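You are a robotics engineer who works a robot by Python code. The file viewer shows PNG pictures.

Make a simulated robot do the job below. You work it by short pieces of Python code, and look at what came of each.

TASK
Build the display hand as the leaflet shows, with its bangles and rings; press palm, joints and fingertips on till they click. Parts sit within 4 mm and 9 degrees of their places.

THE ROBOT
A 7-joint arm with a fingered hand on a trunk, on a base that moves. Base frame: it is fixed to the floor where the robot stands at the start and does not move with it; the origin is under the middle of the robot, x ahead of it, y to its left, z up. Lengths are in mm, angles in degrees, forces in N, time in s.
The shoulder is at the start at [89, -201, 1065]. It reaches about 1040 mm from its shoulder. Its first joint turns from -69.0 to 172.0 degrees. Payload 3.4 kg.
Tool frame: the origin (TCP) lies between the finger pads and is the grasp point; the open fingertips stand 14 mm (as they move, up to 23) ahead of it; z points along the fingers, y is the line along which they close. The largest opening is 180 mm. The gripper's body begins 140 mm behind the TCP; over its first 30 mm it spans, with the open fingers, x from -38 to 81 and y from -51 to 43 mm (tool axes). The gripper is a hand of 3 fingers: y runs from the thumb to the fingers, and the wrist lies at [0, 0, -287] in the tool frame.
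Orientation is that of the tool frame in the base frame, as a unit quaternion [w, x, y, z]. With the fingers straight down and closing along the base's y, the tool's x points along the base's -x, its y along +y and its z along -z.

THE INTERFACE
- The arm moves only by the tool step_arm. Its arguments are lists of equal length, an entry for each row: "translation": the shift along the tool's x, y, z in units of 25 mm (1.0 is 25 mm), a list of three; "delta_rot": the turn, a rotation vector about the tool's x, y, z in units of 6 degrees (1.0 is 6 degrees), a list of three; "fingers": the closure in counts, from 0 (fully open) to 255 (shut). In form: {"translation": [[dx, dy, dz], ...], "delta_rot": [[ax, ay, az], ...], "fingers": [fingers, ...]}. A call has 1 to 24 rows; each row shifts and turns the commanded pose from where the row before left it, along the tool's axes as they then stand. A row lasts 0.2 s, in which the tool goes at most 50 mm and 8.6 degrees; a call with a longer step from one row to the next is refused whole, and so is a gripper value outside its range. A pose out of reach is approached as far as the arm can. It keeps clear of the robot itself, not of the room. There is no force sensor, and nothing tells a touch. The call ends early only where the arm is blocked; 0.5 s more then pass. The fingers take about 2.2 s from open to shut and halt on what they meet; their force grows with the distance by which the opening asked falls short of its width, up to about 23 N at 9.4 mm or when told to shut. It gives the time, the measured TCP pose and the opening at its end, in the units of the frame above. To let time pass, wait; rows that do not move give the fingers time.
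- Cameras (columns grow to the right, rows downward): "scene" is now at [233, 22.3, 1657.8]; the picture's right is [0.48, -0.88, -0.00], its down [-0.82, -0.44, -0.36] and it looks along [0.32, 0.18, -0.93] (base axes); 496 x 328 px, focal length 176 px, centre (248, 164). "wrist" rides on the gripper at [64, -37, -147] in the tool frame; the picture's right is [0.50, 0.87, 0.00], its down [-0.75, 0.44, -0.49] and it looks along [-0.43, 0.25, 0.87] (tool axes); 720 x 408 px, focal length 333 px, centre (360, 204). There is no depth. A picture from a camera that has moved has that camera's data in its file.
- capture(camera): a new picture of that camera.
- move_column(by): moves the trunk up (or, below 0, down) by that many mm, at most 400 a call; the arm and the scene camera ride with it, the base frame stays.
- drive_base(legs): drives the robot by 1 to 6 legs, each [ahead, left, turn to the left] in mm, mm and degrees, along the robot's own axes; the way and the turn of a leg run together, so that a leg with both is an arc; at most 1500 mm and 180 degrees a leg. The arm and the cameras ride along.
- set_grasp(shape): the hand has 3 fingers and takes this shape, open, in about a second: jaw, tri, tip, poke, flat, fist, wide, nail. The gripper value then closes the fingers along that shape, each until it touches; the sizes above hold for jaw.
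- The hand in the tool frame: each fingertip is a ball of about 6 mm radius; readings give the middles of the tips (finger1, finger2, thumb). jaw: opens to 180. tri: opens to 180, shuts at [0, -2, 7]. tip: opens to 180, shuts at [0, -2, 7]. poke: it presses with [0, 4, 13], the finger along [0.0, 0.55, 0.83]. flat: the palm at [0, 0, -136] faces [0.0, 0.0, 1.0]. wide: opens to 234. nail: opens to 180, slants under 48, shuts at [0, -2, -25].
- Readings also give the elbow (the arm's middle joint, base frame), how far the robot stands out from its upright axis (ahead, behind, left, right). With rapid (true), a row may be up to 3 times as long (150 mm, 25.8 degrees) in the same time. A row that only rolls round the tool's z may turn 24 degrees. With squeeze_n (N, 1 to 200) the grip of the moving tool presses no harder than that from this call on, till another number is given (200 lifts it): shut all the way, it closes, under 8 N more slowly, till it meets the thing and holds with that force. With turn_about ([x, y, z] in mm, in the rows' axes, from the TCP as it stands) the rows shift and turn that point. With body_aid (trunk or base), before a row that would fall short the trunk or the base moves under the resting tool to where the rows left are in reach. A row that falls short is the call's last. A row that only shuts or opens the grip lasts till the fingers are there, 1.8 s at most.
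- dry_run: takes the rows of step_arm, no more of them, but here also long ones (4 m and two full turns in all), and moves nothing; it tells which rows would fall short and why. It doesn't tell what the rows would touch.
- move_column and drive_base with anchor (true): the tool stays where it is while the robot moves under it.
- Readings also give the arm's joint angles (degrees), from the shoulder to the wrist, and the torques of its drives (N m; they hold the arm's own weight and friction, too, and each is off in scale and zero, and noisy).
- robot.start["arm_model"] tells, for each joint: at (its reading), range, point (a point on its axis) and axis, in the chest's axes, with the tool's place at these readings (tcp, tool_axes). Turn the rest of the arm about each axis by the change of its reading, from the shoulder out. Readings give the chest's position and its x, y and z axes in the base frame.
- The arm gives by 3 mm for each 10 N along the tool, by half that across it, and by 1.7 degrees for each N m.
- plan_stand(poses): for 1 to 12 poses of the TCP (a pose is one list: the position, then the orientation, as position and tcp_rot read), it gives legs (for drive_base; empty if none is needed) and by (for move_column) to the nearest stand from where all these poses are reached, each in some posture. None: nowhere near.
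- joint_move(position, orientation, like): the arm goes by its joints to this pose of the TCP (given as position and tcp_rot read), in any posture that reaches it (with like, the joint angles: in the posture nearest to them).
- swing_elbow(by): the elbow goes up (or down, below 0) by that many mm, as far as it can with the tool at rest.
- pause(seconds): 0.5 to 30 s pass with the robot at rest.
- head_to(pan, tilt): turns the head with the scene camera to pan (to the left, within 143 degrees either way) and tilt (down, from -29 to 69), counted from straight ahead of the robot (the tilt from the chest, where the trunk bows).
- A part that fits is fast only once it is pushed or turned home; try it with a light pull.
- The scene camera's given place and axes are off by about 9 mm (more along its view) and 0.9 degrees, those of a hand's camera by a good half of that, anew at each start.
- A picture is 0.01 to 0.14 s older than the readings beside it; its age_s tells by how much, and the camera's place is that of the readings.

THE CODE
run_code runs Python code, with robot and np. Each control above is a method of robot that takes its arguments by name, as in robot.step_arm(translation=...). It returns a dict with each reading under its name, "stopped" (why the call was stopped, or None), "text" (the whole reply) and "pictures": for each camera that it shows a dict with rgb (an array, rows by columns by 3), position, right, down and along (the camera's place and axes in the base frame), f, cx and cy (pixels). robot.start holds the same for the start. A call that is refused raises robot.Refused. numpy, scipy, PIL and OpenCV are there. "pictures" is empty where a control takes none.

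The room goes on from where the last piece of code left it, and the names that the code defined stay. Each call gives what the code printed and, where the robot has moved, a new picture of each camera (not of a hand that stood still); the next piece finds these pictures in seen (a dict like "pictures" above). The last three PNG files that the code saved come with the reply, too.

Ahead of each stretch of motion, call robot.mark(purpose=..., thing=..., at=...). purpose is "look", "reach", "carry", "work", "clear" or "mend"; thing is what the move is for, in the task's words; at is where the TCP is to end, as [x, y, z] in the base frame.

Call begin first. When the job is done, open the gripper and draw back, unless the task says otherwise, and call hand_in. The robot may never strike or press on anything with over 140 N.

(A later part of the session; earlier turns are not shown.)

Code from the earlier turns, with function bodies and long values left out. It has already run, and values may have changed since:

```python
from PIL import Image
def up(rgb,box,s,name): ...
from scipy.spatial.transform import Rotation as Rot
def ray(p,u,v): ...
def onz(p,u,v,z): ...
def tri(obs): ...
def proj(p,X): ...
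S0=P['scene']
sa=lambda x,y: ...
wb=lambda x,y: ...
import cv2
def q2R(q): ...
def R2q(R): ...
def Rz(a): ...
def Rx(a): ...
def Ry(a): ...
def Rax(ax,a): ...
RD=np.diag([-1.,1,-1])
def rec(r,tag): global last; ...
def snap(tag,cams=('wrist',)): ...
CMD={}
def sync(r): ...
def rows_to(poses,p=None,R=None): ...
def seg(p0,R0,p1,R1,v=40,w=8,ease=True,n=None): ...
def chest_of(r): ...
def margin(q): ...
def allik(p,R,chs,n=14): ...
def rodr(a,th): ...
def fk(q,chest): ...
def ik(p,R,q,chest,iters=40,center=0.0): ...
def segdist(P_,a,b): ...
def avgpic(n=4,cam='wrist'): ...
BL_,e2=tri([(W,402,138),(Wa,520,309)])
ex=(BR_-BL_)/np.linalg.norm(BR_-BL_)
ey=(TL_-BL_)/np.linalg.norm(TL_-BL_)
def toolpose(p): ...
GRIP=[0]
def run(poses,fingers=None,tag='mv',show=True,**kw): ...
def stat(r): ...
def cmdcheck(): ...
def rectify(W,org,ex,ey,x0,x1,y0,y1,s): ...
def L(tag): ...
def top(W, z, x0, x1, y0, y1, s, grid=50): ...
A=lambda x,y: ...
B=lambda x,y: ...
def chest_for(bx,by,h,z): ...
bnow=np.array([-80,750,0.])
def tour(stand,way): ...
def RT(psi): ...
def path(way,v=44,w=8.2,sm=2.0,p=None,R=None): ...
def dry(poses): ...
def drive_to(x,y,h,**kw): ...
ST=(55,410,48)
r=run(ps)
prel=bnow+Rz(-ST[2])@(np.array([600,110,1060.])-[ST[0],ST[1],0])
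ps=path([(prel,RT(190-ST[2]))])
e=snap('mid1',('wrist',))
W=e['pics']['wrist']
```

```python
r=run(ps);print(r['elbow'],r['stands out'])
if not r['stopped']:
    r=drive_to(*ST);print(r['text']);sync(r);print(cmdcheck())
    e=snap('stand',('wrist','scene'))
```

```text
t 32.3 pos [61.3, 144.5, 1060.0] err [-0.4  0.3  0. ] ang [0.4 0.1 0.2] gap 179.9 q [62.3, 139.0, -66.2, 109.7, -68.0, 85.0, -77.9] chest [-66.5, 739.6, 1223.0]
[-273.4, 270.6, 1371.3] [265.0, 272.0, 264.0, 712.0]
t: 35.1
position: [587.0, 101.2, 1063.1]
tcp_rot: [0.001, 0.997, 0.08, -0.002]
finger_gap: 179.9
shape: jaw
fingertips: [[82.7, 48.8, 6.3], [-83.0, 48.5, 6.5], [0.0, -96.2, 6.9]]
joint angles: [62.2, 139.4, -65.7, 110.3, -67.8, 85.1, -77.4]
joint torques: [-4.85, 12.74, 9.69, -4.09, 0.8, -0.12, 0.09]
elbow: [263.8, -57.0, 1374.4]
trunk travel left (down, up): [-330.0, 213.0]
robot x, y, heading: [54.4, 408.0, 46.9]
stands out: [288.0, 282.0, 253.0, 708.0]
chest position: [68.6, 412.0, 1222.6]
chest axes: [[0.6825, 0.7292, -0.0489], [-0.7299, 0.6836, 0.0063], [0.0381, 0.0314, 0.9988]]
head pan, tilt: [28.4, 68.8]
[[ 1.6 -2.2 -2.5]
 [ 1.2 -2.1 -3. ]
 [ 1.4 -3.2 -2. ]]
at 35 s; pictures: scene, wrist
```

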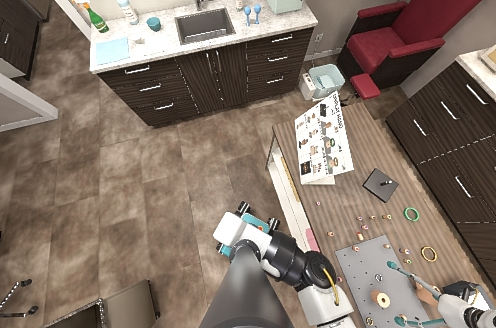

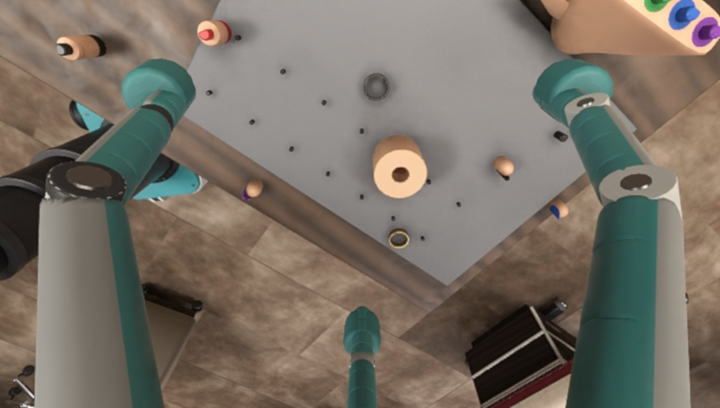

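```python
def getcmd():
    key='fingertips at the last pose, as now bent (base frame)';tp=np.array(last['fingertips']);X=[];Y=[]
    for t in ([0,0,0],[1000.3,0.2,0.4],[-1000.1,.45,.7],[0.6,1000.7,0.1],[0.8,-1000.4,.55],[.15,.9,1000.85],[.3,.35,-1000.25]):
        d=robot.dry_run(translation=[[v/25 for v in t]],delta_rot=[[0,0,0]],fingers=[GRIP[0]])
        X.append(tp+t);Y.append(d[key])
    X=np.vstack(X);Y=np.vstack(Y);R=Rot.align_vectors(Y-Y.mean(0),X-X.mean(0))[0].as_matrix();p=Y.mean(0)-R@X.mean(0)
    return p,R,np.abs(p+X@R.T-Y).max()
p,R,er=getcmd();print(p,er,np.degrees(Rot.from_matrix(R@CMD['R'].T).as_rotvec()));CMD['p'],CMD['R']=p,R
sT=0.4925;cT=np.sqrt(1-sT**2);al_=np.array([-np.sqrt(.75)*sT,.5*sT,cT]);ri_=np.array([.5,np.sqrt(.75),0])
Rcam=np.c_[ri_,np.cross(al_,ri_),al_];Ccam=np.array([64.3,-37.1,-147.])
VIEWS={}
def addview(tag,name=None):
    l=L(tag);W=l['pics']['wrist'];p1,R1=toolpose(W)
    u,_,v=np.linalg.svd(R1+l['R']);R=u@v
    c=(np.array(W['position'])+l['p']+R@Ccam)/2
    VIEWS[name or tag]={'rgb':W['rgb'],'p0':c-R@Ccam,'R0':R,'d':np.zeros(6),'tips':l['tips'],'gap':l['gap']}
    return p1-l['p'],np.degrees(Rot.from_matrix(R1@l['R'].T).as_rotvec())
for t in ['start','y400','y750','col250','leaf1','leaf2','mid1','stand']:
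    a,b=addview(t);print(t,a,np.round(b,2).tolist())
HE=np.zeros(7)
def rv2R(v): return cv2.Rodrigues(np.radians(np.array(v,float)))[0]
def tool_of(name,d=None):
    V=VIEWS[name];d=V['d'] if d is None else d
    return V['p0']+d[:3],rv2R(d[3:])@V['R0']
def mkcam(p,R,rgb=None,he=None):
    he=HE if he is None else he
    Rc=R@Rcam@rv2R(he[3:6])
    return {'rgb':rgb,'position':p+R@(Ccam+he[:3]),'right':Rc[:,0],'down':Rc[:,1],'along':Rc[:,2],'f':332.9*(1+he[6]/100),'cx':360.,'cy':204.}
def cam(name,he=None,d=None): return mkcam(*tool_of(name,d),VIEWS[name]['rgb'],he)
def blob(rgb,uv,rad=5):
    g=rgb.astype(float).mean(2);u,v=uv
    for it in range(3):
        x0,y0=int(round(u))-rad-2,int(round(v))-rad-2;n=2*rad+4
        if x0<0 or y0<0 or x0+n>720 or y0+n>408:return None
        s=g[y0:y0+n,x0:x0+n];xs,ys=np.meshgrid(np.arange(n)+x0+.5,np.arange(n)+y0+.5)
        rr=np.hypot(xs-u,ys-v);ring=s[(rr>rad)&(rr<rad+2)];bg=np.median(ring)
        w=np.clip(bg*0.88-s,0,None)*(rr<=rad)
        if w.sum()<20:return None
        u,v=(w*xs).sum()/w.sum(),(w*ys).sum()/w.sum()
    if ring.std()>0.07*bg:return None
    return np.array([u,v])
LM={};OBS={}
for i in range(7):
    LM[f'pa{i}']=np.array([498+1.2*i,233-48*i,871.]);LM[f'pb{i}']=np.array([560+1.2*i,234-48*i,871.])
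LM['pp']=np.array([692,-74,873.])
for vn in ['start','y400','y750','col250','mid1','stand']:
    c=cam(vn);out=[]
    for k,X in LM.items():
        uv=proj(c,X);b=blob(c['rgb'],uv,7 if k=='pp' else 5)
        if b is not None: OBS[(vn,k)]=(b,0.3);out.append(f'{k}:{b[0]-uv[0]:.1f},{b[1]-uv[1]:.1f}')
    print(vn,out)
```

```text
[ 588.4   98.9 1060.6] 0.9467266691705447 [0.2 0.  0.1]
start [-2.1  0.8 -0.4] [-0.08, 0.12, 0.09]
y400 [-0.2 -1.  -0.1] [-0.1, -0.03, -0.04]
y750 [1.  1.3 0.7] [-0.06, -0.06, -0.08]
col250 [-0.1 -0.7 -0.9] [0.01, -0.1, -0.03]
leaf1 [0.2 0.  0.3] [0.02, -0.13, -0.16]
leaf2 [-0.9 -1.   0.2] [-0.01, -0.05, 0.12]
mid1 [ 0.1 -0.1 -0.5] [-0.03, 0.0, -0.01]
stand [-0.4 -1.4  0.1] [0.15, -0.07, 0.05]
start ['pa0:-1.1,0.4', 'pa1:-1.4,0.5', 'pb1:-0.8,0.4', 'pa2:-1.6,0.3', 'pb2:-1.0,0.4', 'pa3:-1.7,0.3', 'pa4:-1.8,0.3', 'pa5:-2.0,0.3', 'pa6:-1.7,0.4', 'pb6:-1.0,0.0', 'pp:0.5,0.2']
y400 ['pa0:-0.7,-0.9', 'pa1:-0.3,-0.7', 'pb1:0.4,-0.7', 'pa2:0.0,-0.3', 'pb2:0.9,-0.5', 'pa3:0.7,-0.0', 'pb3:1.3,-0.3', 'pa6:2.9,1.4', 'pb6:3.6,0.9']
y750 ['pa0:4.5,0.6']
col250 ['pa0:4.0,0.4']
mid1 ['pa0:0.7,6.2', 'pa1:0.9,5.7', 'pa2:1.1,5.5', 'pa3:1.3,5.2', 'pa4:1.4,4.8']
stand []
at 35 s; pictures: scene, wrist
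```

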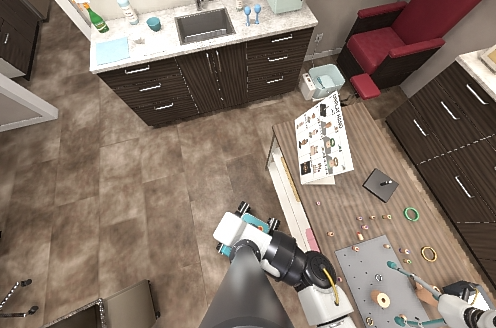

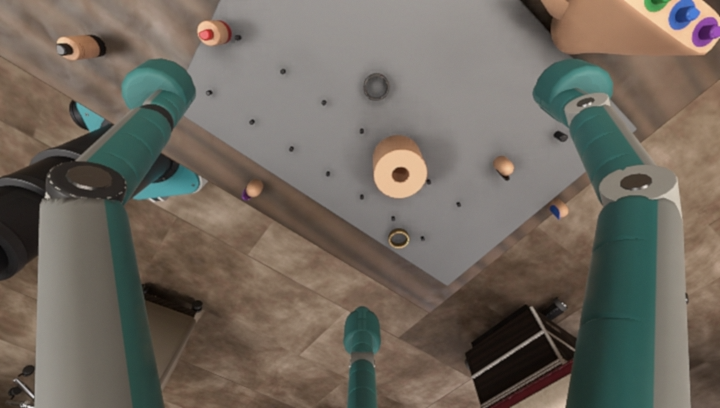

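```python
c=cam('stand')
for k,uv in {'pa0':(209,92),'pa1':(252,122),'pa2':(291,149),'pa3':(328,174),'pa4':(362,196),'pa5':(393,218),'pa6':(423,238),'pb1':(283,71),'pb2':(324,102),'pb3':(362,131),'pb6':(458,204),'pp':(560,135)}.items():
    b=blob(c['rgb'],np.array(uv,float),8 if k=='pp' else 5)
    if b is not None: OBS[('stand',k)]=(b,0.3)
    print(k,b,proj(c,LM[k]))
def handmask(rgb):
    m=np.zeros((408,720),np.uint8)
    for poly in [[(30,408),(35,160),(85,150),(115,70),(160,50),(202,85),(175,140),(135,200),(170,408)],[(562,408),(590,200),(525,95),(560,50),(620,70),(660,160),(690,180),(695,408)],[(338,408),(338,300),(386,300),(386,408)]]:
        cv2.fillPoly(m,[np.array(poly,np.int32)],1)
    return m
HM=handmask(None)
def planematch(views,ref,org,ex,ey,x0,x1,y0,y1,s,pre,half=14,search=12,maxc=40,thr=0.85,mask=HM):
    ims={}
    for v in views:
        c=cam(v);g=cv2.cvtColor(rectify(c,org,ex,ey,x0,x1,y0,y1,s),cv2.COLOR_RGB2GRAY).astype(np.float32)
        ok=rectify({**c,'rgb':(1-mask)*255},org,ex,ey,x0,x1,y0,y1,s)>250
        ims[v]=(cv2.GaussianBlur(g,(0,0),s*0.8),cv2.erode(ok.astype(np.uint8),np.ones((int(2*(half+6)*s),)*2,np.uint8),borderValue=0))
    g,ok=ims[ref];pts=cv2.goodFeaturesToTrack(g,maxc,0.05,15*s,mask=ok,blockSize=int(6*s)).reshape(-1,2).astype(int);h=int(half*s);S=int(search*s);n=0
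    X=lambda u,v:org+(x0+u/s)*ex+(y1-v/s)*ey
    for i,(u,v) in enumerate(pts):
        T=g[v-h:v+h+1,u-h:u+h+1];k=f'{pre}{i}';got=0
        for vw in views:
            if vw==ref or not ims[vw][1][v,u]:continue
            a,b=max(v-h-S,0),max(u-h-S,0)
            cc=cv2.matchTemplate(ims[vw][0][a:v+h+S+1,b:u+h+S+1],T,cv2.TM_CCOEFF_NORMED);_,mx,_,(px,py)=cv2.minMaxLoc(cc)
            if mx<thr or px in(0,cc.shape[1]-1) or py in(0,cc.shape[0]-1):continue
            dx=(cc[py,px-1]-cc[py,px+1])/2/(cc[py,px-1]-2*mx+cc[py,px+1]);dy=(cc[py-1,px]-cc[py+1,px])/2/(cc[py-1,px]-2*mx+cc[py+1,px])
            OBS[(vw,k)]=(proj(cam(vw),X(b+px+dx+h,a+py+dy+h)),0.3);got+=1
        if got: LM[k]=X(u,v);OBS[(ref,k)]=(proj(cam(ref),X(u,v)),0.3);n+=1
    return n
print(planematch(['leaf1','leaf2','y750','col250'],'leaf1',BL_,ex,ey,-15,430,-15,300,2,'lf',maxc=45))
from scipy.optimize import least_squares
from scipy.sparse import lil_matrix
def BA(verbose=True,sp=0.6,sa=0.09,sf=0.15):
    global HE
    cnt={}
    for (v,k) in OBS: cnt[k]=cnt.get(k,0)+1
    ks=[k for k in LM if cnt.get(k,0)>=2];vs=sorted({v for v,k in OBS if k in ks})
    ki={k:i for i,k in enumerate(ks)};by={v:[k for (vv,k) in OBS if vv==v and k in ki] for v in vs}
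    UV={v:np.array([OBS[(v,k)][0] for k in by[v]]) for v in vs};SG={v:np.array([OBS[(v,k)][1] for k in by[v]])[:,None] for v in vs};IX={v:[ki[k] for k in by[v]] for v in vs}
    x0=np.r_[HE,np.concatenate([VIEWS[v]['d'] for v in vs]),np.concatenate([LM[k] for k in ks])];nv=len(vs)
    def f(x):
        he=x[:7];D=x[7:7+6*nv].reshape(-1,6);X=x[7+6*nv:].reshape(-1,3);out=[he/[4,4,4,.5,.5,.5,sf],(D/[sp,sp,sp,sa,sa,sa]).ravel()]
        for i,v in enumerate(vs):
            e=(proj(cam(v,he,D[i]),X[IX[v]])-UV[v])/SG[v]
            out.append((e/(1+e**2/6)**.25).ravel())
        return np.concatenate(out)
    s=least_squares(f,x0,method='lm' if len(x0)<400 else 'trf',x_scale='jac',max_nfev=6000 if len(x0)<400 else 25)
    x=s.x;HE=x[:7].copy()
    for i,v in enumerate(vs): VIEWS[v]['d']=x[7+6*i:13+6*i].copy()
    for i,k in enumerate(ks): LM[k]=x[7+6*nv+3*i:10+6*nv+3*i].copy()
    sd=np.sqrt(np.diag(np.linalg.pinv(s.jac.T@s.jac)))
    print('HE',np.round(HE,2).tolist(),'sd',np.round(sd[:7],2).tolist())
    if verbose:
        for v in vs: print(v,len(by[v]),'rms %.2f'%np.sqrt(np.mean((proj(cam(v),np.array([LM[k] for k in by[v]]))-UV[v])**2)),np.round(VIEWS[v]['d'],2).tolist())
BA()
for k in LM:
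    if k[0]=='p':print(k,LM[k])
```

```text
pa0 [210.   92.6] [197.1  84.8]
pa1 [252.3 121.9] [241.4 115. ]
pa2 [291.6 149. ] [282.1 142.8]
pa3 [328.1 173.8] [319.5 168.3]
pa4 [361.9 196.8] [354.1 191.9]
pa5 [393.2 218.4] [386.1 213.8]
pa6 [422.6 238.3] [415.9 234.2]
pb1 [283.2  71.5] [273.   63.4]
pb2 [324.2 102.6] [315.2  95.5]
pb3 [361.9 131.2] [353.9 124.9]
pb6 [458.6 204.3] [452.5 199.7]
pp [560. 136.] [555.5 129.5]
37
HE [2.42, -2.01, -2.46, 0.18, -0.41, -0.25, -0.03] sd [1.01, 0.73, 1.58, 0.12, 0.09, 0.07, 0.14]
col250 26 rms 0.02 [-0.06, 0.14, -0.03, 0.03, 0.01, -0.03]
leaf1 37 rms 0.05 [0.13, 0.15, 0.05, 0.02, -0.02, 0.02]
leaf2 27 rms 0.04 [-0.12, -0.23, -0.24, -0.02, 0.01, -0.01]
mid1 5 rms 0.04 [0.19, 0.15, -0.08, 0.03, -0.01, 0.04]
stand 12 rms 0.04 [-0.15, -0.08, -0.14, 0.01, 0.01, 0.04]
start 11 rms 0.09 [0.1, 0.04, 0.02, -0.03, -0.02, 0.02]
y400 9 rms 0.08 [0.14, -0.04, 0.3, 0.01, -0.03, -0.06]
y750 26 rms 0.03 [-0.23, -0.14, 0.12, 0.01, 0.01, -0.01]
pa0 [497.8 226.2 869.6]
pb0 [560. 234. 871.]
pa1 [499.  178.3 869.8]
pb1 [561.1 180.1 869.6]
pa2 [500.4 130.2 870. ]
pb2 [562.5 132.1 869.9]
pa3 [501.9  82.3 869.9]
pb3 [563.9  84.  869.8]
pa4 [503.3  34.2 869.9]
pb4 [564.8  42.  871. ]
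pa5 [504.7 -13.9 869.9]
pb5 [566.  -6. 871.]
pa6 [506.3 -61.7 870. ]
pb6 [568.1 -60.  869.8]
pp [691.9 -78.3 873.1]
at 35 s; pictures: none, as the robot has not moved
```

```python
from scipy.ndimage import map_coordinates
def circ(c,r,n=48,a0=0,a1=360,R=None):
    a=np.radians(np.linspace(a0,a1,n,endpoint=(a1-a0)<359.9));P_=np.c_[np.cos(a),np.sin(a),0*a]*r;T_=np.c_[-np.sin(a),np.cos(a),0*a]
    if R is not None:P_=P_@R.T;T_=T_@R.T
    return np.array(c,float)+P_,T_
def line(a,b,n=10,m=0.08):
    a=np.array(a,float);b=np.array(b,float);s=np.linspace(m,1-m,n)[:,None];return a+(b-a)*s,np.repeat([(b-a)/np.linalg.norm(b-a)],n,0)
def azto(c,X,R=None):
    d=c['position']-np.array(X)
    if R is not None:d=R.T@d
    return np.degrees(np.arctan2(d[1],d[0])),np.hypot(d[0],d[1])
def sides(c,X,r,z0,z1,n=8,R=None,r1=None):
    az,D=azto(c,X,R);h=np.degrees(np.arccos(min(1,r/D)));R=np.eye(3) if R is None else R;r1=r if r1 is None else r1;out=[]
    for s in(-1,1):
        o=np.array([np.cos(np.radians(az+s*h)),np.sin(np.radians(az+s*h)),0]);out.append(line(X+R@(o*r+[0,0,z0]),X+R@(o*r1+[0,0,z1]),n))
    return out
def front(c,X,r,n=16,h=65,R=None,back=False):
    az,D=azto(c,X,R);az+=180*back;return circ(X,r,n,az-h,az+h,R)
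def edgefit(model,x0,cams,free=None,search=(4,2.5,1.5,1.5),minstr=4,prior=None,maskf=None,show=True):
    x=np.array(x0,float);free=list(range(len(x))) if free is None else list(free)
    def pts(x,c):
        m=model(x,c);return np.vstack([a for a,b in m]),np.vstack([b for a,b in m])
    for S in search:
        M=[]
        for c in cams:
            P_,T_=pts(x,c);uv=proj(c,P_);t=proj(c,P_+T_*.1)-uv;t/=np.linalg.norm(t,axis=1)[:,None]+1e-9;n=np.c_[-t[:,1],t[:,0]]
            s=np.arange(-S-.75,S+.76,.25);G=0
            im=c['rgb'].astype(float)
            pr=0
            for o in(-.6,0,.6):
                xy=uv[:,None]+n[:,None]*s[None,:,None]+t[:,None]*o-.5
                pr=pr+np.stack([map_coordinates(im[...,k],[xy[...,1],xy[...,0]],order=3 if o==0 else 1,mode='nearest') for k in range(3)],-1)/3
            G=np.linalg.norm(pr[:,4:]-pr[:,:-4],axis=2);s=s[2:-2];j=(G[:,1:-1]*np.exp(-(s[1:-1]/(2*S))**2)).argmax(1)+1;i=np.arange(len(j))
            for _ in range(2): j=np.clip(j+(G[i,j+1]>G[i,j])-1*(G[i,j-1]>G[i,j]),1,len(s)-2)
            den=G[i,j-1]-2*G[i,j]+G[i,j+1];ok=(G[i,j]>=G[i,j-1])&(G[i,j]>=G[i,j+1])&(G[i,j]>minstr)&(den<0)
            off=s[j]+.25*np.where(ok,(G[i,j-1]-G[i,j+1])/(2*np.minimum(den,-1e-6)),0)
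            ok&=(uv[:,0]>3)&(uv[:,0]<716)&(uv[:,1]>3)&(uv[:,1]<404)
            mk=c.get('mask')
            if mk is not None: ok&=mk[np.clip(uv[:,1].astype(int),0,407),np.clip(uv[:,0].astype(int),0,719)]==0
            M.append((uv+n*off[:,None],n,ok,np.sqrt(np.clip(G[i,j]/25,0,1))))
        def f(y):
            xx=x.copy();xx[free]=y
            r=[(((proj(c,pts(xx,c)[0])-m[0])*m[1]).sum(1)*m[3])[m[2]] for c,m in zip(cams,M)]
            if prior is not None:r.append(np.array(prior(xx),float))
            r.append((y-np.array(x0,float)[free])*1e-3)
            return np.concatenate(r)
        so=least_squares(f,x[free],loss='cauchy',f_scale=0.35 if S<2 else 0.8,diff_step=None);x[free]=so.x
    sd=np.sqrt(np.diag(np.linalg.pinv(so.jac.T@so.jac)))*0.4
    if show:print('fit',np.round(x,2).tolist(),'sd',np.round(sd,2).tolist(),'n',[int(m[2].sum()) for m in M],'mad %.2f'%np.median(np.abs(so.fun)))
    return x
def overlay(model,x,cams,name,s=6,pad=14,size=None,pts=True):
    ims=[]
    for c in cams:
        uv=proj(c,np.vstack([a for a,b in model(x,c)]));ctr=(uv.min(0)+uv.max(0))/2;h=size or int(np.ceil((uv.max(0)-uv.min(0)).max()/2+pad))
        x0,y0=int(ctr[0]-h),int(ctr[1]-h);N=min(700,1500//len(cams));k=N/(2*h)
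        im=np.array(Image.fromarray(c['rgb']).crop((x0,y0,x0+2*h,y0+2*h)).resize((N,N),Image.BICUBIC))
        if pts:
            for u,v in uv: cv2.circle(im,(int((u-x0)*k*4-2),int((v-y0)*k*4-2)),5,(0,255,255),-1,cv2.LINE_AA,2)
        ims.append(im)
    im=np.hstack(ims)
    if name:Image.fromarray(im).save(name)
    return im
def cm(n): return {**cam(n),'mask':HM}
ZM=867.
def m_wrist(x,c):
    X=np.array([x[0],x[1],0]);top_=X+[0,0,x[2]]
    return [circ(top_,x[3],40),circ(top_,x[4],20)]+sides(c,X,x[3],x[5]+8,x[2])+[front(c,X+[0,0,x[5]],x[3])]
X,_=tri([(cam('start'),426.7,258.7),(cam('stand'),400,174)]);print(X,_)
cs=[cm('start'),cm('stand')]
xw=edgefit(m_wrist,[*X,25,7.5,867],cs);overlay(m_wrist,xw,cs,'a.png')
def m_base(x,c):
    R=Rz(x[2]);C=np.array([x[0],x[1],0]);k=[C+R@[a*x[3],b*x[4],0] for a,b in[(1,1),(-1,1),(-1,-1),(1,-1)]];out=[]
    for i in range(4):
        a,b=k[i],k[(i+1)%4];nrm=(a+b)/2-C
        out.append(line(a+[0,0,x[5]],b+[0,0,x[5]],14))
        if i in(1,):out.append(line(a+[0,0,x[6]],b+[0,0,x[6]],14))
    return out
cs=[cm('y400'),cm('y750'),cm('start')]
xb=edgefit(m_base,[826,494,30,65,60,881,865],cs,search=(6,4,2,1.5));overlay(m_base,xb,cs,'b.png')
```

```text
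[564.5  35.4 911.5] [0.1, 0.1]
fit [564.49, 35.14, 912.92, 25.95, 8.14, 868.23] sd [0.07, 0.07, 0.14, 0.06, 0.1, 0.38] n [89, 91] mad 0.10
fit [837.26, 498.14, 32.57, 69.03, 69.25, 877.34, 860.93] sd [0.45, 0.25, 0.19, 0.28, 0.16, 0.33, 0.48] n [39, 47, 31] mad 0.15
at 35 s; pictures: a.png, b.png
```

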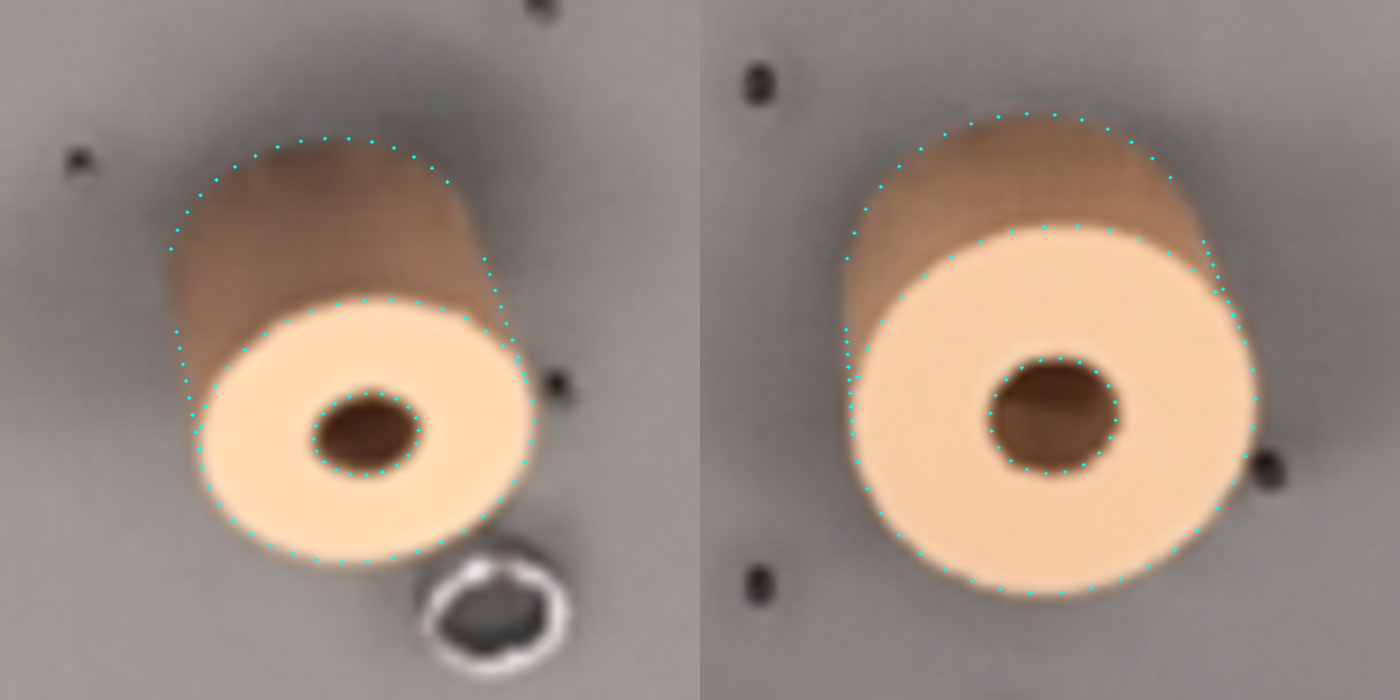

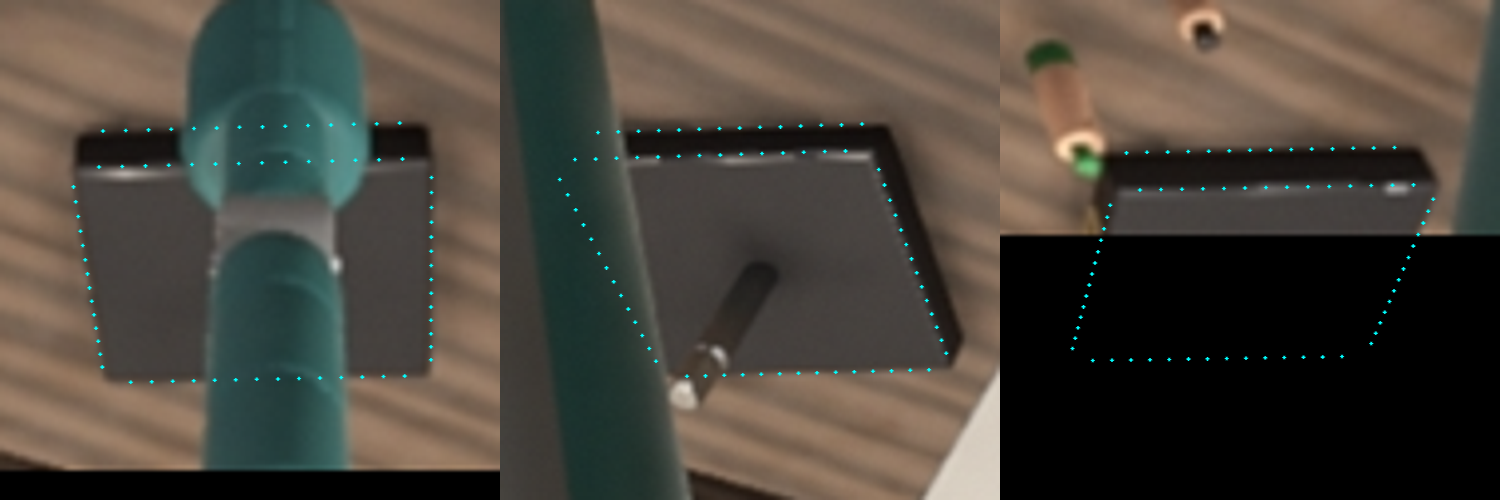

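```python
robot.mark(purpose='reach',thing='wrist part',at=[564.5,35,908])
r=robot.set_grasp(shape='tri');rec(r,'tri');print(r['fingertips'],r['finger_gap']);print(cmdcheck())
def ramp(n,f1,a=0,b=1):
    f0=GRIP[0];return [f0+(f1-f0)*float(np.clip(((i+1)/n-a)/(b-a),0,1)) for i in range(n)]
ps=path([(np.array([564.5,35.1,965]),RT(170))],v=25);print(len(ps),dry(ps))
r=run(ps,ramp(len(ps),125,0,.8));print(r['fingertips'])
def view(tag):
    snap(tag,('wrist',));addview(tag);return cam(tag)
c=view('w1')
```

```text
[[82.7, 48.8, 6.3], [-83.0, 48.5, 6.5], [0.0, -96.2, 6.9]] 179.9
[[ 0.2  0.   0.2]
 [-0.2  0.3 -0.4]
 [ 0.1 -0.8  0.2]]
7 every row is in reach
t 37.9 pos [564.9, 34.1, 963.4] err [ 0.4 -1.  -1.6] ang [0.4 0.1 0. ] gap 91.0 q [66.1, 142.6, -86.0, 110.1, -74.0, 71.5, -67.5] chest [67.1, 410.9, 1231.2]
[[44.9, 26.2, 7.4], [-44.6, 26.2, 7.9], [-0.8, -52.4, 8.5]]
at 38 s; pictures: scene, wrist
```

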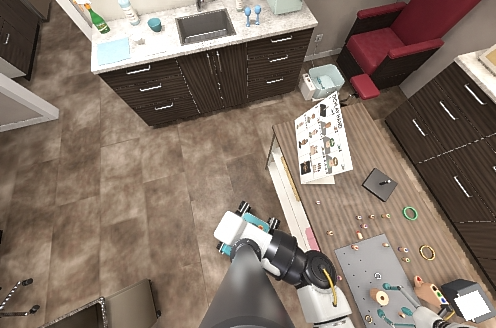

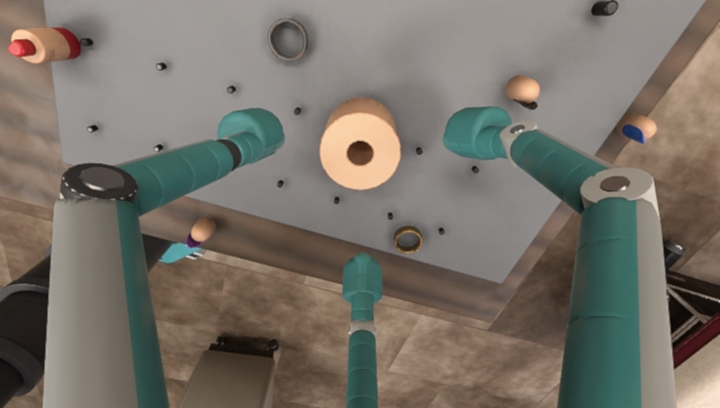

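```python
def fingmask(rgb):
    a=rgb.astype(int);teal=((a[...,1]-a[...,0]>18)&(a[...,2]-a[...,0]>14)&(np.abs(a[...,1]-a[...,2])<22)).astype(np.uint8)
    teal=cv2.morphologyEx(teal,cv2.MORPH_OPEN,np.ones((3,3),np.uint8))
    return cv2.dilate(teal,np.ones((7,7),np.uint8))
def cm(n):
    c=cam(n);c['mask']=HM if VIEWS[n]['gap']>175 else fingmask(c['rgb']);return c
def autopins(vn,skip=('pb0','pb4')):
    c=cm(vn);out=[]
    for k,X in LM.items():
        if k[0]!='p' or k in skip:continue
        uv=proj(c,X);dep=(X-c['position'])@c['along']
        if dep<50 or not(10<uv[0]<710 and 10<uv[1]<398) or c['mask'][int(uv[1]),int(uv[0])]:continue
        b=blob(c['rgb'],uv,int(np.ceil((8 if k=='pp' else 4.2)*333/dep+1.5)))
        if b is not None and np.linalg.norm(b-uv)<4: OBS[(vn,k)]=(b,0.3);out.append(f'{k}:{b[0]-uv[0]:.1f},{b[1]-uv[1]:.1f}')
    print(vn,out)
autopins('w1');BA()
cs=[cm('start'),cm('stand'),cm('w1')]
xw=edgefit(m_wrist,xw,cs);overlay(m_wrist,xw,cs,'a.png')
print(tool_of('w1')[0]-CMD['p'])
```

```text
w1 ['pa0:-0.1,-1.5', 'pb1:0.4,-1.7', 'pb2:-0.1,-1.8', 'pa3:-0.6,-1.5', 'pb3:-0.3,-1.7', 'pa4:-0.7,-1.6', 'pa5:-0.9,-1.6', 'pa6:-1.0,-1.7', 'pb6:-1.2,-1.6']
HE [1.93, -1.75, -3.16, 0.27, -0.39, -0.25, 0.01] sd [0.86, 0.64, 1.54, 0.11, 0.08, 0.07, 0.14]
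col250 26 rms 0.03 [-0.06, 0.18, -0.04, 0.05, 0.01, -0.03]
leaf1 37 rms 0.05 [0.2, 0.06, 0.07, 0.01, -0.02, 0.02]
leaf2 27 rms 0.05 [-0.22, -0.12, -0.32, -0.03, 0.02, -0.01]
mid1 5 rms 0.04 [0.15, 0.25, -0.18, 0.04, 0.0, 0.04]
stand 12 rms 0.07 [-0.02, 0.2, -0.49, 0.05, 0.0, 0.02]
start 11 rms 0.09 [0.14, -0.0, -0.0, -0.04, -0.02, -0.0]
w1 9 rms 0.06 [-0.2, -0.38, 0.79, -0.01, 0.01, 0.03]
y400 9 rms 0.09 [0.24, -0.08, 0.07, 0.03, -0.02, -0.06]
y750 26 rms 0.03 [-0.23, -0.1, 0.11, 0.03, 0.01, -0.02]
fit [564.53, 35.41, 913.03, 25.92, 8.29, 868.03] sd [0.05, 0.05, 0.14, 0.04, 0.06, 0.35] n [89, 91, 89] mad 0.12
[ 0.1 -2.1  0.2]
at 38 s; pictures: a.png
```

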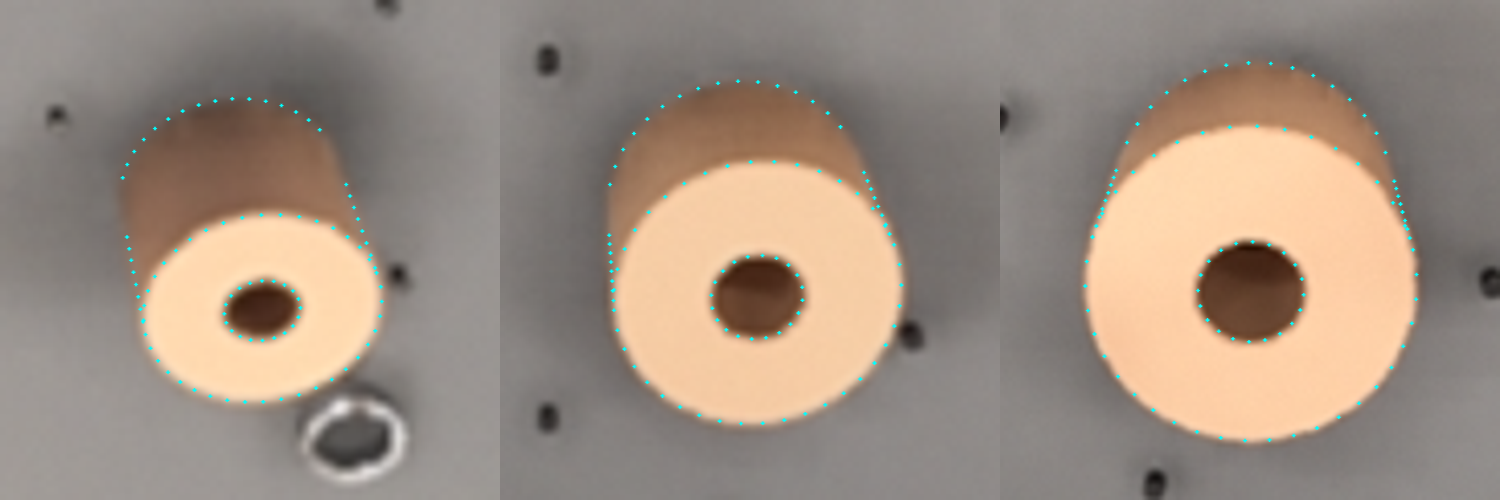

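```python
def cnt(gap): return float(np.clip((180-gap)/180*255,0,255))
ps=path([(np.array([564.4,36.7,906]),RT(170))],v=22)
r=run(ps,ramp(len(ps),cnt(68)))
def grip(f,**kw):
    r=run([(CMD['p'],CMD['R'])],[f],tag='grip',**kw);print('tips',r['fingertips']);return r
r=grip(255,squeeze_n=12)
c=view('w2');autopins('w2')
```

```text
t 39.5 pos [562.9, 35.2, 907.3] err [-1.5 -1.5  1.3] ang [0.4 0.1 0.1] gap 68.3 q [67.3, 138.6, -94.8, 110.0, -78.7, 63.8, -65.2] chest [66.2, 410.1, 1238.3]
t 41.2 pos [563.0, 35.3, 907.2] err [-1.4 -1.4  1.2] ang [0.4 0.1 0.1] gap 47.4 q [67.3, 138.6, -94.8, 110.0, -78.7, 63.7, -65.2] chest [66.2, 410.1, 1238.3]
tips [[25.9, 15.5, 7.1], [-24.8, 15.0, 5.6], [-0.8, -26.9, 5.7]]
w2 ['pb1:-0.7,1.2', 'pb2:0.0,0.8', 'pa3:-0.4,1.2', 'pa5:-0.3,1.0', 'pa6:-0.1,1.0']
at 41 s; pictures: scene, wrist
```

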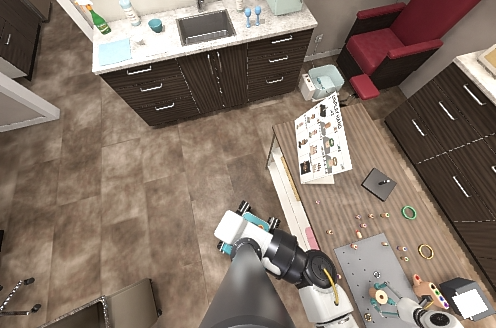

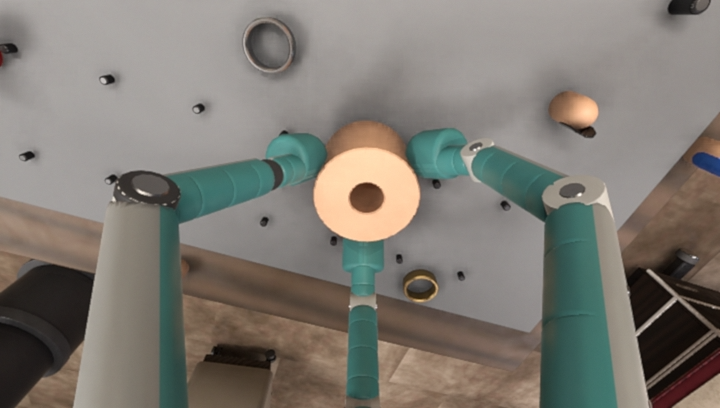

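```python
robot.mark(purpose='carry',thing='wrist part',at=[836,498,921])
p=CMD['p']
ps=path([(p+[0,0,30],RT(170),20),(np.array([590,80,1010]),RT(160)),(np.array([770,385,1035]),RT(95))])
ps2=path([(np.array([836,498,1060]),RT(60))],p=ps[-1][0],R=ps[-1][1])
print(len(ps),dry(ps+ps2+[(np.array([836,498,921]),RT(60))]))
```

```text
14 every row is in reach
at 41 s; pictures: scene, wrist
```

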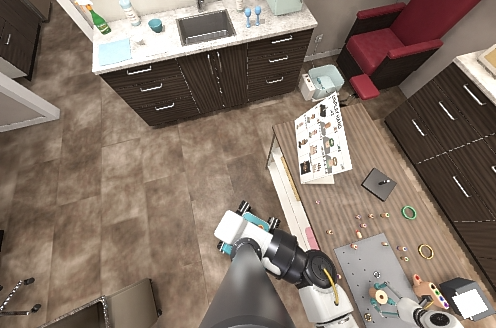

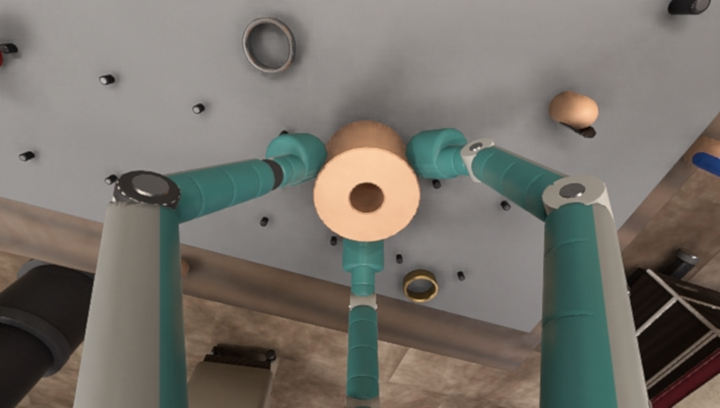

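```python
r=run(ps);print(r['fingertips'],r['elbow'])
c=view('w3')
```

```text
t 44.8 pos [770.8, 385.4, 1035.1] err [0.8 0.4 0.1] ang [0.1 0.2 0. ] gap 47.5 q [55.7, 73.4, -27.8, 81.9, -104.9, 114.5, 41.6] chest [67.6, 411.6, 1237.6]
[[25.7, 17.4, 7.0], [-23.8, 16.3, 7.0], [0.2, -26.0, 6.1]] [564.0, 129.0, 1186.6]
at 45 s; pictures: scene, wrist
```

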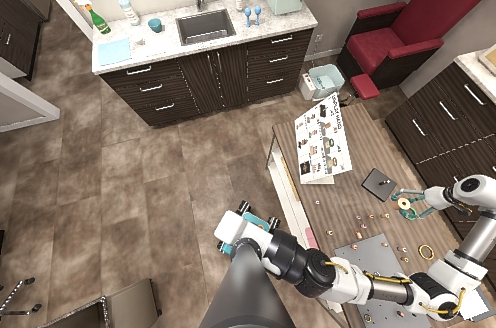

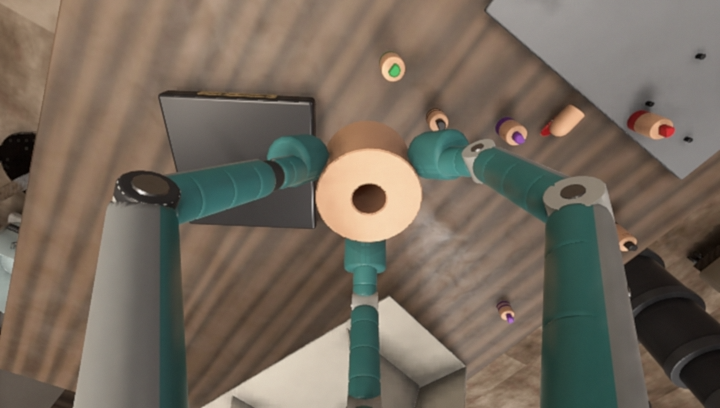

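```python
r=robot.swing_elbow(by=200);rec(r,'swing');stat(r);print(r['elbow'])
ps=path([(np.array([833,492,1055]),RT(62))],v=36);print(dry(ps))
r=run(ps);print(r['fingertips'],r['elbow'])
c=view('w4')
up(c['rgb'],(260,40,460,240),6,'a.png')
```

```text
t 48.1 pos [770.7, 385.9, 1035.0] err [0.7 0.9 0. ] ang [-0.1  0.1  0.1] gap 46.8 q [90.2, 80.0, -86.4, 81.8, -91.0, 93.0, 43.6] chest [63.4, 405.0, 1306.8]
[554.2, 101.8, 1307.1]
every row is in reach
t 49.8 pos [836.2, 493.2, 1054.9] err [ 3.2  1.2 -0.1] ang [0.1 0.1 0. ] gap 46.8 q [91.4, 60.6, -85.5, 57.8, -92.7, 94.5, 71.9] chest [63.1, 406.1, 1314.0]
[[25.7, 17.4, 7.0], [-23.8, 16.3, 7.0], [0.2, -26.0, 6.1]] [596.6, 226.4, 1321.4]
at 50 s; pictures: scene, wrist, a.png
```

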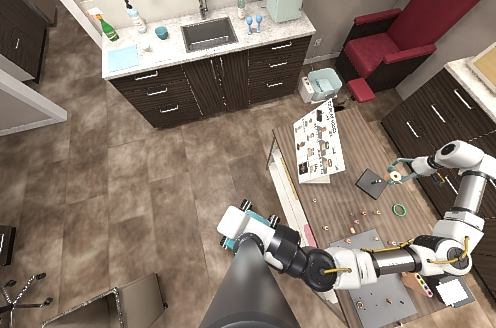

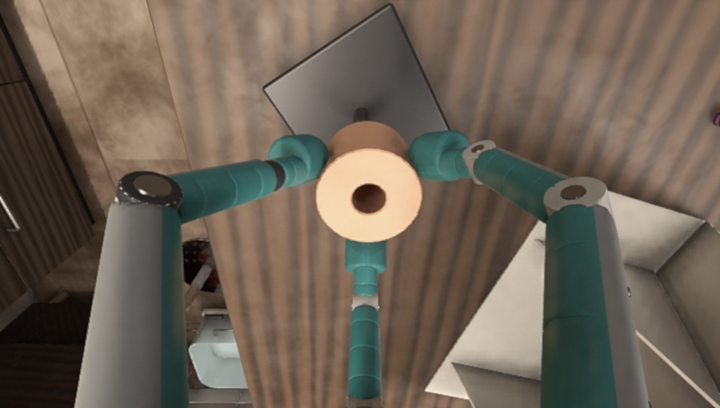

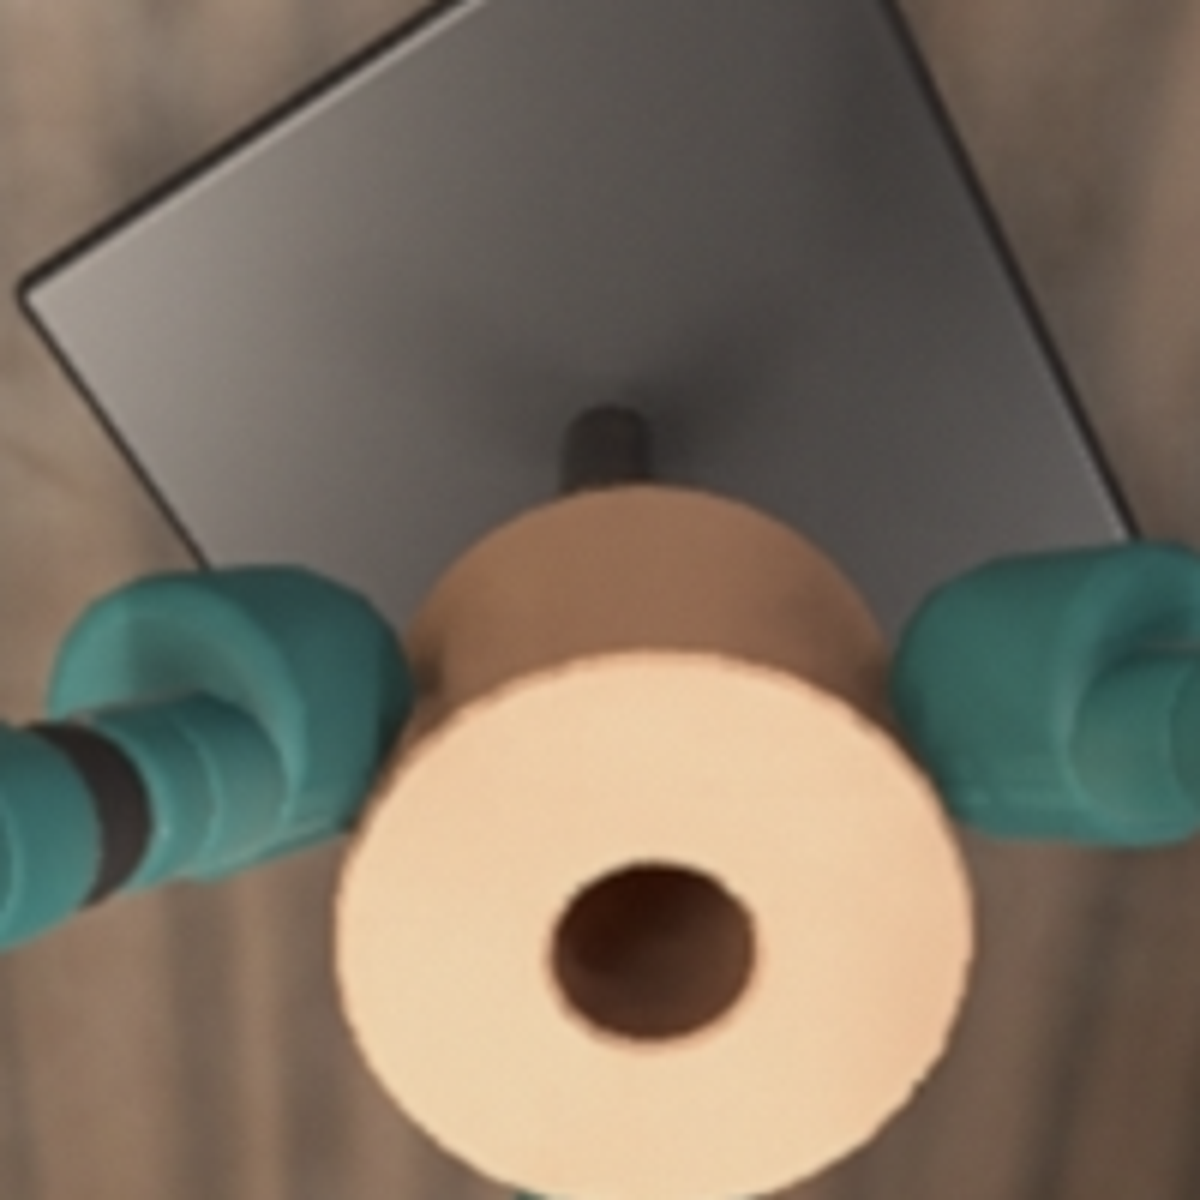

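```python
for t in ('w3','w4'): print(t,VIEWS[t]['p0'],L(t)['p'])
autopins('w3');BA(False)
def m_base(x,c):
    # x: cx,cy,yaw,half,ztop,ztable,post r,post len
    R=Rz(x[2]);C=np.array([x[0],x[1],0]);h=x[3];k=[C+R@[a*h,b*h,0] for a,b in[(1,1),(-1,1),(-1,-1),(1,-1)]];out=[];bv=2.0
    for i in range(4):
        a,b=k[i],k[(i+1)%4];nrm=((a+b)/2-C)/h;d=c['position']-((a+b)/2+[0,0,x[4]]);s=d@nrm
        if s>15: out.append(line(a+[0,0,x[5]+.6],b+[0,0,x[5]+.6],14))
        elif s<-5:
            t=np.arctan2(-s,d[2]);o=nrm*bv*(np.cos(t)-1)+np.array([0,0,x[4]+bv*(np.sin(t)-1)])
            out.append(line(a+o,b+o,14))
    if c.get('post'):
        out+=sides(c,C,x[6],x[4]+3,x[4]+c['post'],8)+[front(c,C+[0,0,x[4]],x[6],6,50)]
    return out
cs=[cm('y400'),{**cm('y750'),'post':45},cm('w3'),{**cm('w4'),'post':22}]
xb=edgefit(m_base,[836,498,32.5,70,881,865,7],cs,search=(4,3,2,1.5),minstr=3);overlay(m_base,xb,cs,'b.png')
c=cam('y750');o,d=ray(c,157.5,349.5);print('post top',o+d*((xb[0]-o[0])/d[0]))
# held part in tool frame
def toolcam(n):
    c=mkcam(np.zeros(3),RD,VIEWS[n]['rgb']);c['mask']=fingmask(c['rgb']);return c   # frame: base axes at yaw 0, origin TCP
def m_hw(x,c):
    R=rv2R([x[3],x[4],0]);X=np.array(x[:3])
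    return [circ(X,25.95,40,R=R),circ(X,8.25,20,R=R),front(c,X-R@[0,0,45],25.95,16,45,R=R)]
for n in('w2','w3','w4'): xh=edgefit(m_hw,[0,2,6,0,0],[toolcam(n)])
overlay(m_hw,xh,[toolcam('w4')],'a.png')
```

```text
w3 [ 771.1  386.  1035.2] [ 770.8  385.4 1035.1]
w4 [ 835.5  493.8 1054.8] [ 836.2  493.2 1054.9]
w3 ['pa0:1.3,1.1', 'pb1:2.1,1.2']
HE [2.1, -1.95, -3.29, 0.24, -0.39, -0.28, 0.02] sd [0.76, 0.53, 1.48, 0.1, 0.07, 0.06, 0.13]
fit [836.71, 499.33, 32.36, 69.04, 879.79, 860.89, 7.26] sd [0.12, 0.14, 0.12, 0.17, 0.56, 0.31, 0.18] n [35, 60, 42, 44] mad 0.24
post top [836.7 498.3 941.8]
fit [-0.67, 1.39, 6.74, -0.27, -0.39] sd [0.1, 0.08, 0.23, 0.23, 0.19] n [68] mad 0.12
fit [-0.91, 2.54, 6.9, -1.32, -0.27] sd [0.12, 0.07, 0.24, 0.23, 0.21] n [67] mad 0.10
fit [-0.82, 2.55, 6.8, -0.7, -0.15] sd [0.1, 0.07, 0.23, 0.18, 0.15] n [68] mad 0.08
at 50 s; pictures: b.png, a.png
```

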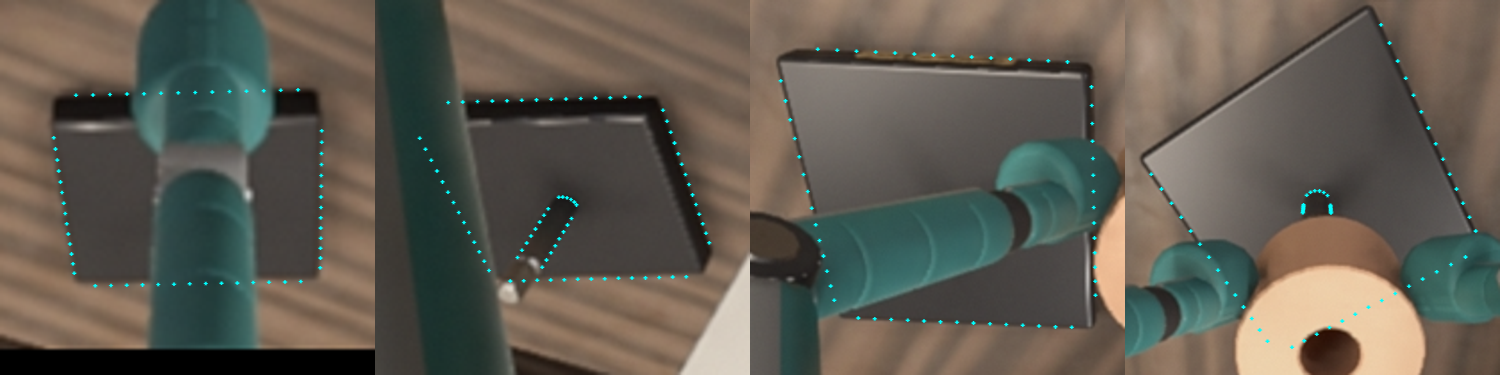

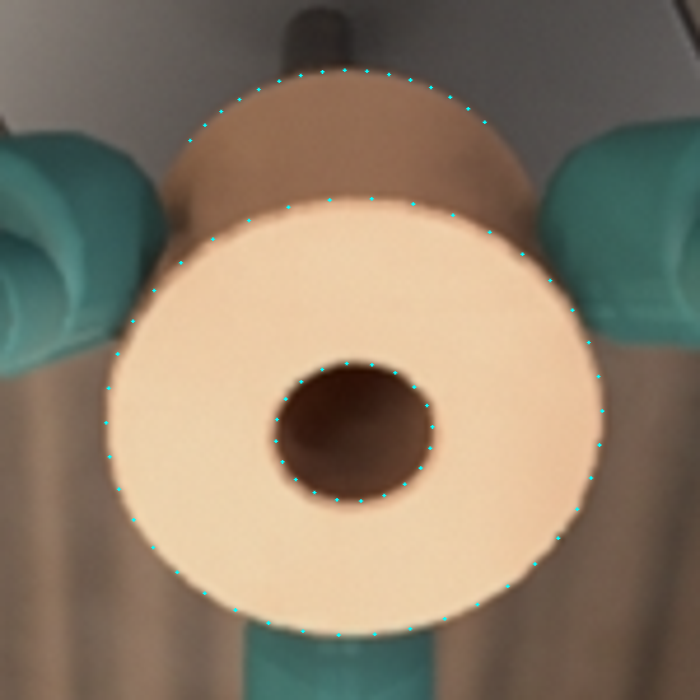

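```python
POST=np.array([836.7,499.0])
hb=np.array([-0.7,1.8,-38.2])
tgt=np.r_[POST,949]-Rz(62)@hb;print(tgt)
bias=VIEWS['w4']['p0']-CMD['p'];print(bias)
r=run(path([(tgt-[2.0,1.2,0],RT(62))],v=24))
c=view('w5')
p,R=tool_of('w5');print(p-CMD['p'],'bottom',p+R@RD@hb)
cs=[{**cm('w5')}]
x=edgefit(m_base,xb,cs,free=[0,1,2],minstr=3);overlay(m_base,x,cs,'b.png')
x=edgefit(m_base,xb,[{**cm('w4'),'post':22}],free=[0,1,2],minstr=3)
xh=edgefit(m_hw,xh,[toolcam('w5')])
```

```text
[838.6 498.8 987.2]
[ 2.5  1.8 -0.2]
t 52.3 pos [836.3, 497.1, 987.6] err [-0.3 -0.5  0.4] ang [0.1 0.1 0. ] gap 46.2 q [84.9, 59.7, -85.8, 56.4, -92.2, 87.7, 71.5] chest [63.2, 406.1, 1314.0]
[-0.  -0.   0.9] bottom [834.6 497.8 949.9]
Traceback (most recent call last):
  File "code51", line 10, in <module>
    x=edgefit(m_base,xb,cs,free=[0,1,2],minstr=3);overlay(m_base,x,cs,'b.png')
  File "code43", line 48, in edgefit
    so=least_squares(f,x[free],loss='cauchy',f_scale=0.35 if S<2 else 0.8,diff_step=None);x[free]=so.x
  File "code43", line 44, in f
    r=[(((proj(c,pts(xx,c)[0])-m[0])*m[1]).sum(1)*m[3])[m[2]] for c,m in zip(cams,M)]
          ~~~~~~~~~~~~~~~~~~~~^~~~~
ValueError: operands could not be broadcast together with shapes (56,2) (42,2)
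at 52 s; pictures: scene, wrist
```

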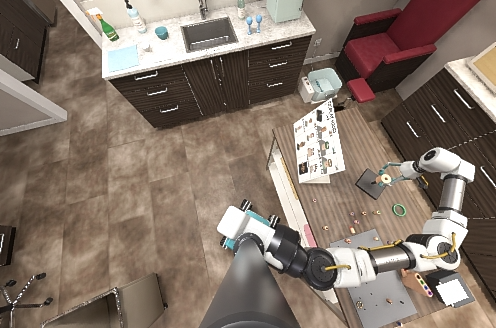

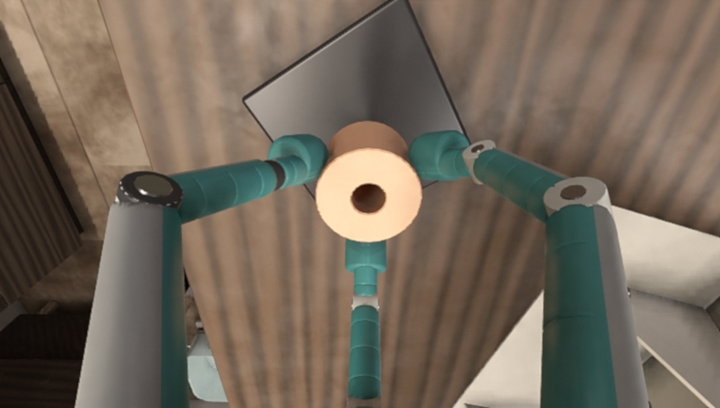

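```python
XBREF=xb.copy()
def m_base(x,c):
    out=[];bv=2.0
    def corners(x):
        R=Rz(x[2]);C=np.array([x[0],x[1],0]);return C,[C+R@[a*x[3],b*x[3],0] for a,b in[(1,1),(-1,1),(-1,-1),(1,-1)]]
    C,k=corners(x);C0,k0=corners(XBREF)
    for i in range(4):
        a,b=k[i],k[(i+1)%4];nrm=((a+b)/2-C)/x[3];m0=(k0[i]+k0[(i+1)%4])/2;d=c['position']-(m0+[0,0,XBREF[4]]);s=d@(m0-C0)/XBREF[3]
        if s>3: out.append(line(a+[0,0,x[5]+.6],b+[0,0,x[5]+.6],24))
        else:
            t=np.arctan2(max(-s,0),d[2]);o=nrm*bv*(np.cos(t)-1)+np.array([0,0,x[4]+bv*(np.sin(t)-1)])
            out.append(line(a+o,b+o,24))
    if c.get('post'):
        out+=sides(c,C,x[6],x[4]+3,x[4]+c['post'],8)+[front(c,C+[0,0,x[4]],x[6],6,50)]
    return out
def partmask(n,extra=None):
    c=cm(n);a=c['rgb'].astype(int);sk=((a[...,0]-a[...,2]>55)&(a[...,0]>125)).astype(np.uint8)
    c['mask']=c['mask']|cv2.dilate(sk,np.ones((7,7),np.uint8));return c
cs=[partmask('w5')]
x=edgefit(m_base,xb,cs,free=[0,1,2],minstr=5);overlay(m_base,x,cs,'b.png')
x=edgefit(m_base,xb,[partmask('w4')],free=[0,1,2],minstr=5)
x=edgefit(m_base,xb,[partmask('w3')],free=[0,1,2],minstr=5)
xh=edgefit(m_hw,xh,[toolcam('w5')])
```

```text
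fit [835.12, 499.03, 32.34, 69.04, 879.79, 860.89, 7.26] sd [0.07, 0.06, 0.08] n [51] mad 0.06
fit [835.48, 501.21, 32.43, 69.04, 879.79, 860.89, 7.26] sd [0.08, 0.08, 0.11] n [55] mad 0.11
fit [836.46, 499.73, 32.45, 69.04, 879.79, 860.89, 7.26] sd [0.14, 0.14, 0.17] n [58] mad 0.20
fit [-0.81, 2.4, 6.72, -0.35, -0.07] sd [0.11, 0.07, 0.23, 0.19, 0.15] n [65] mad 0.08
at 52 s; pictures: b.png
```

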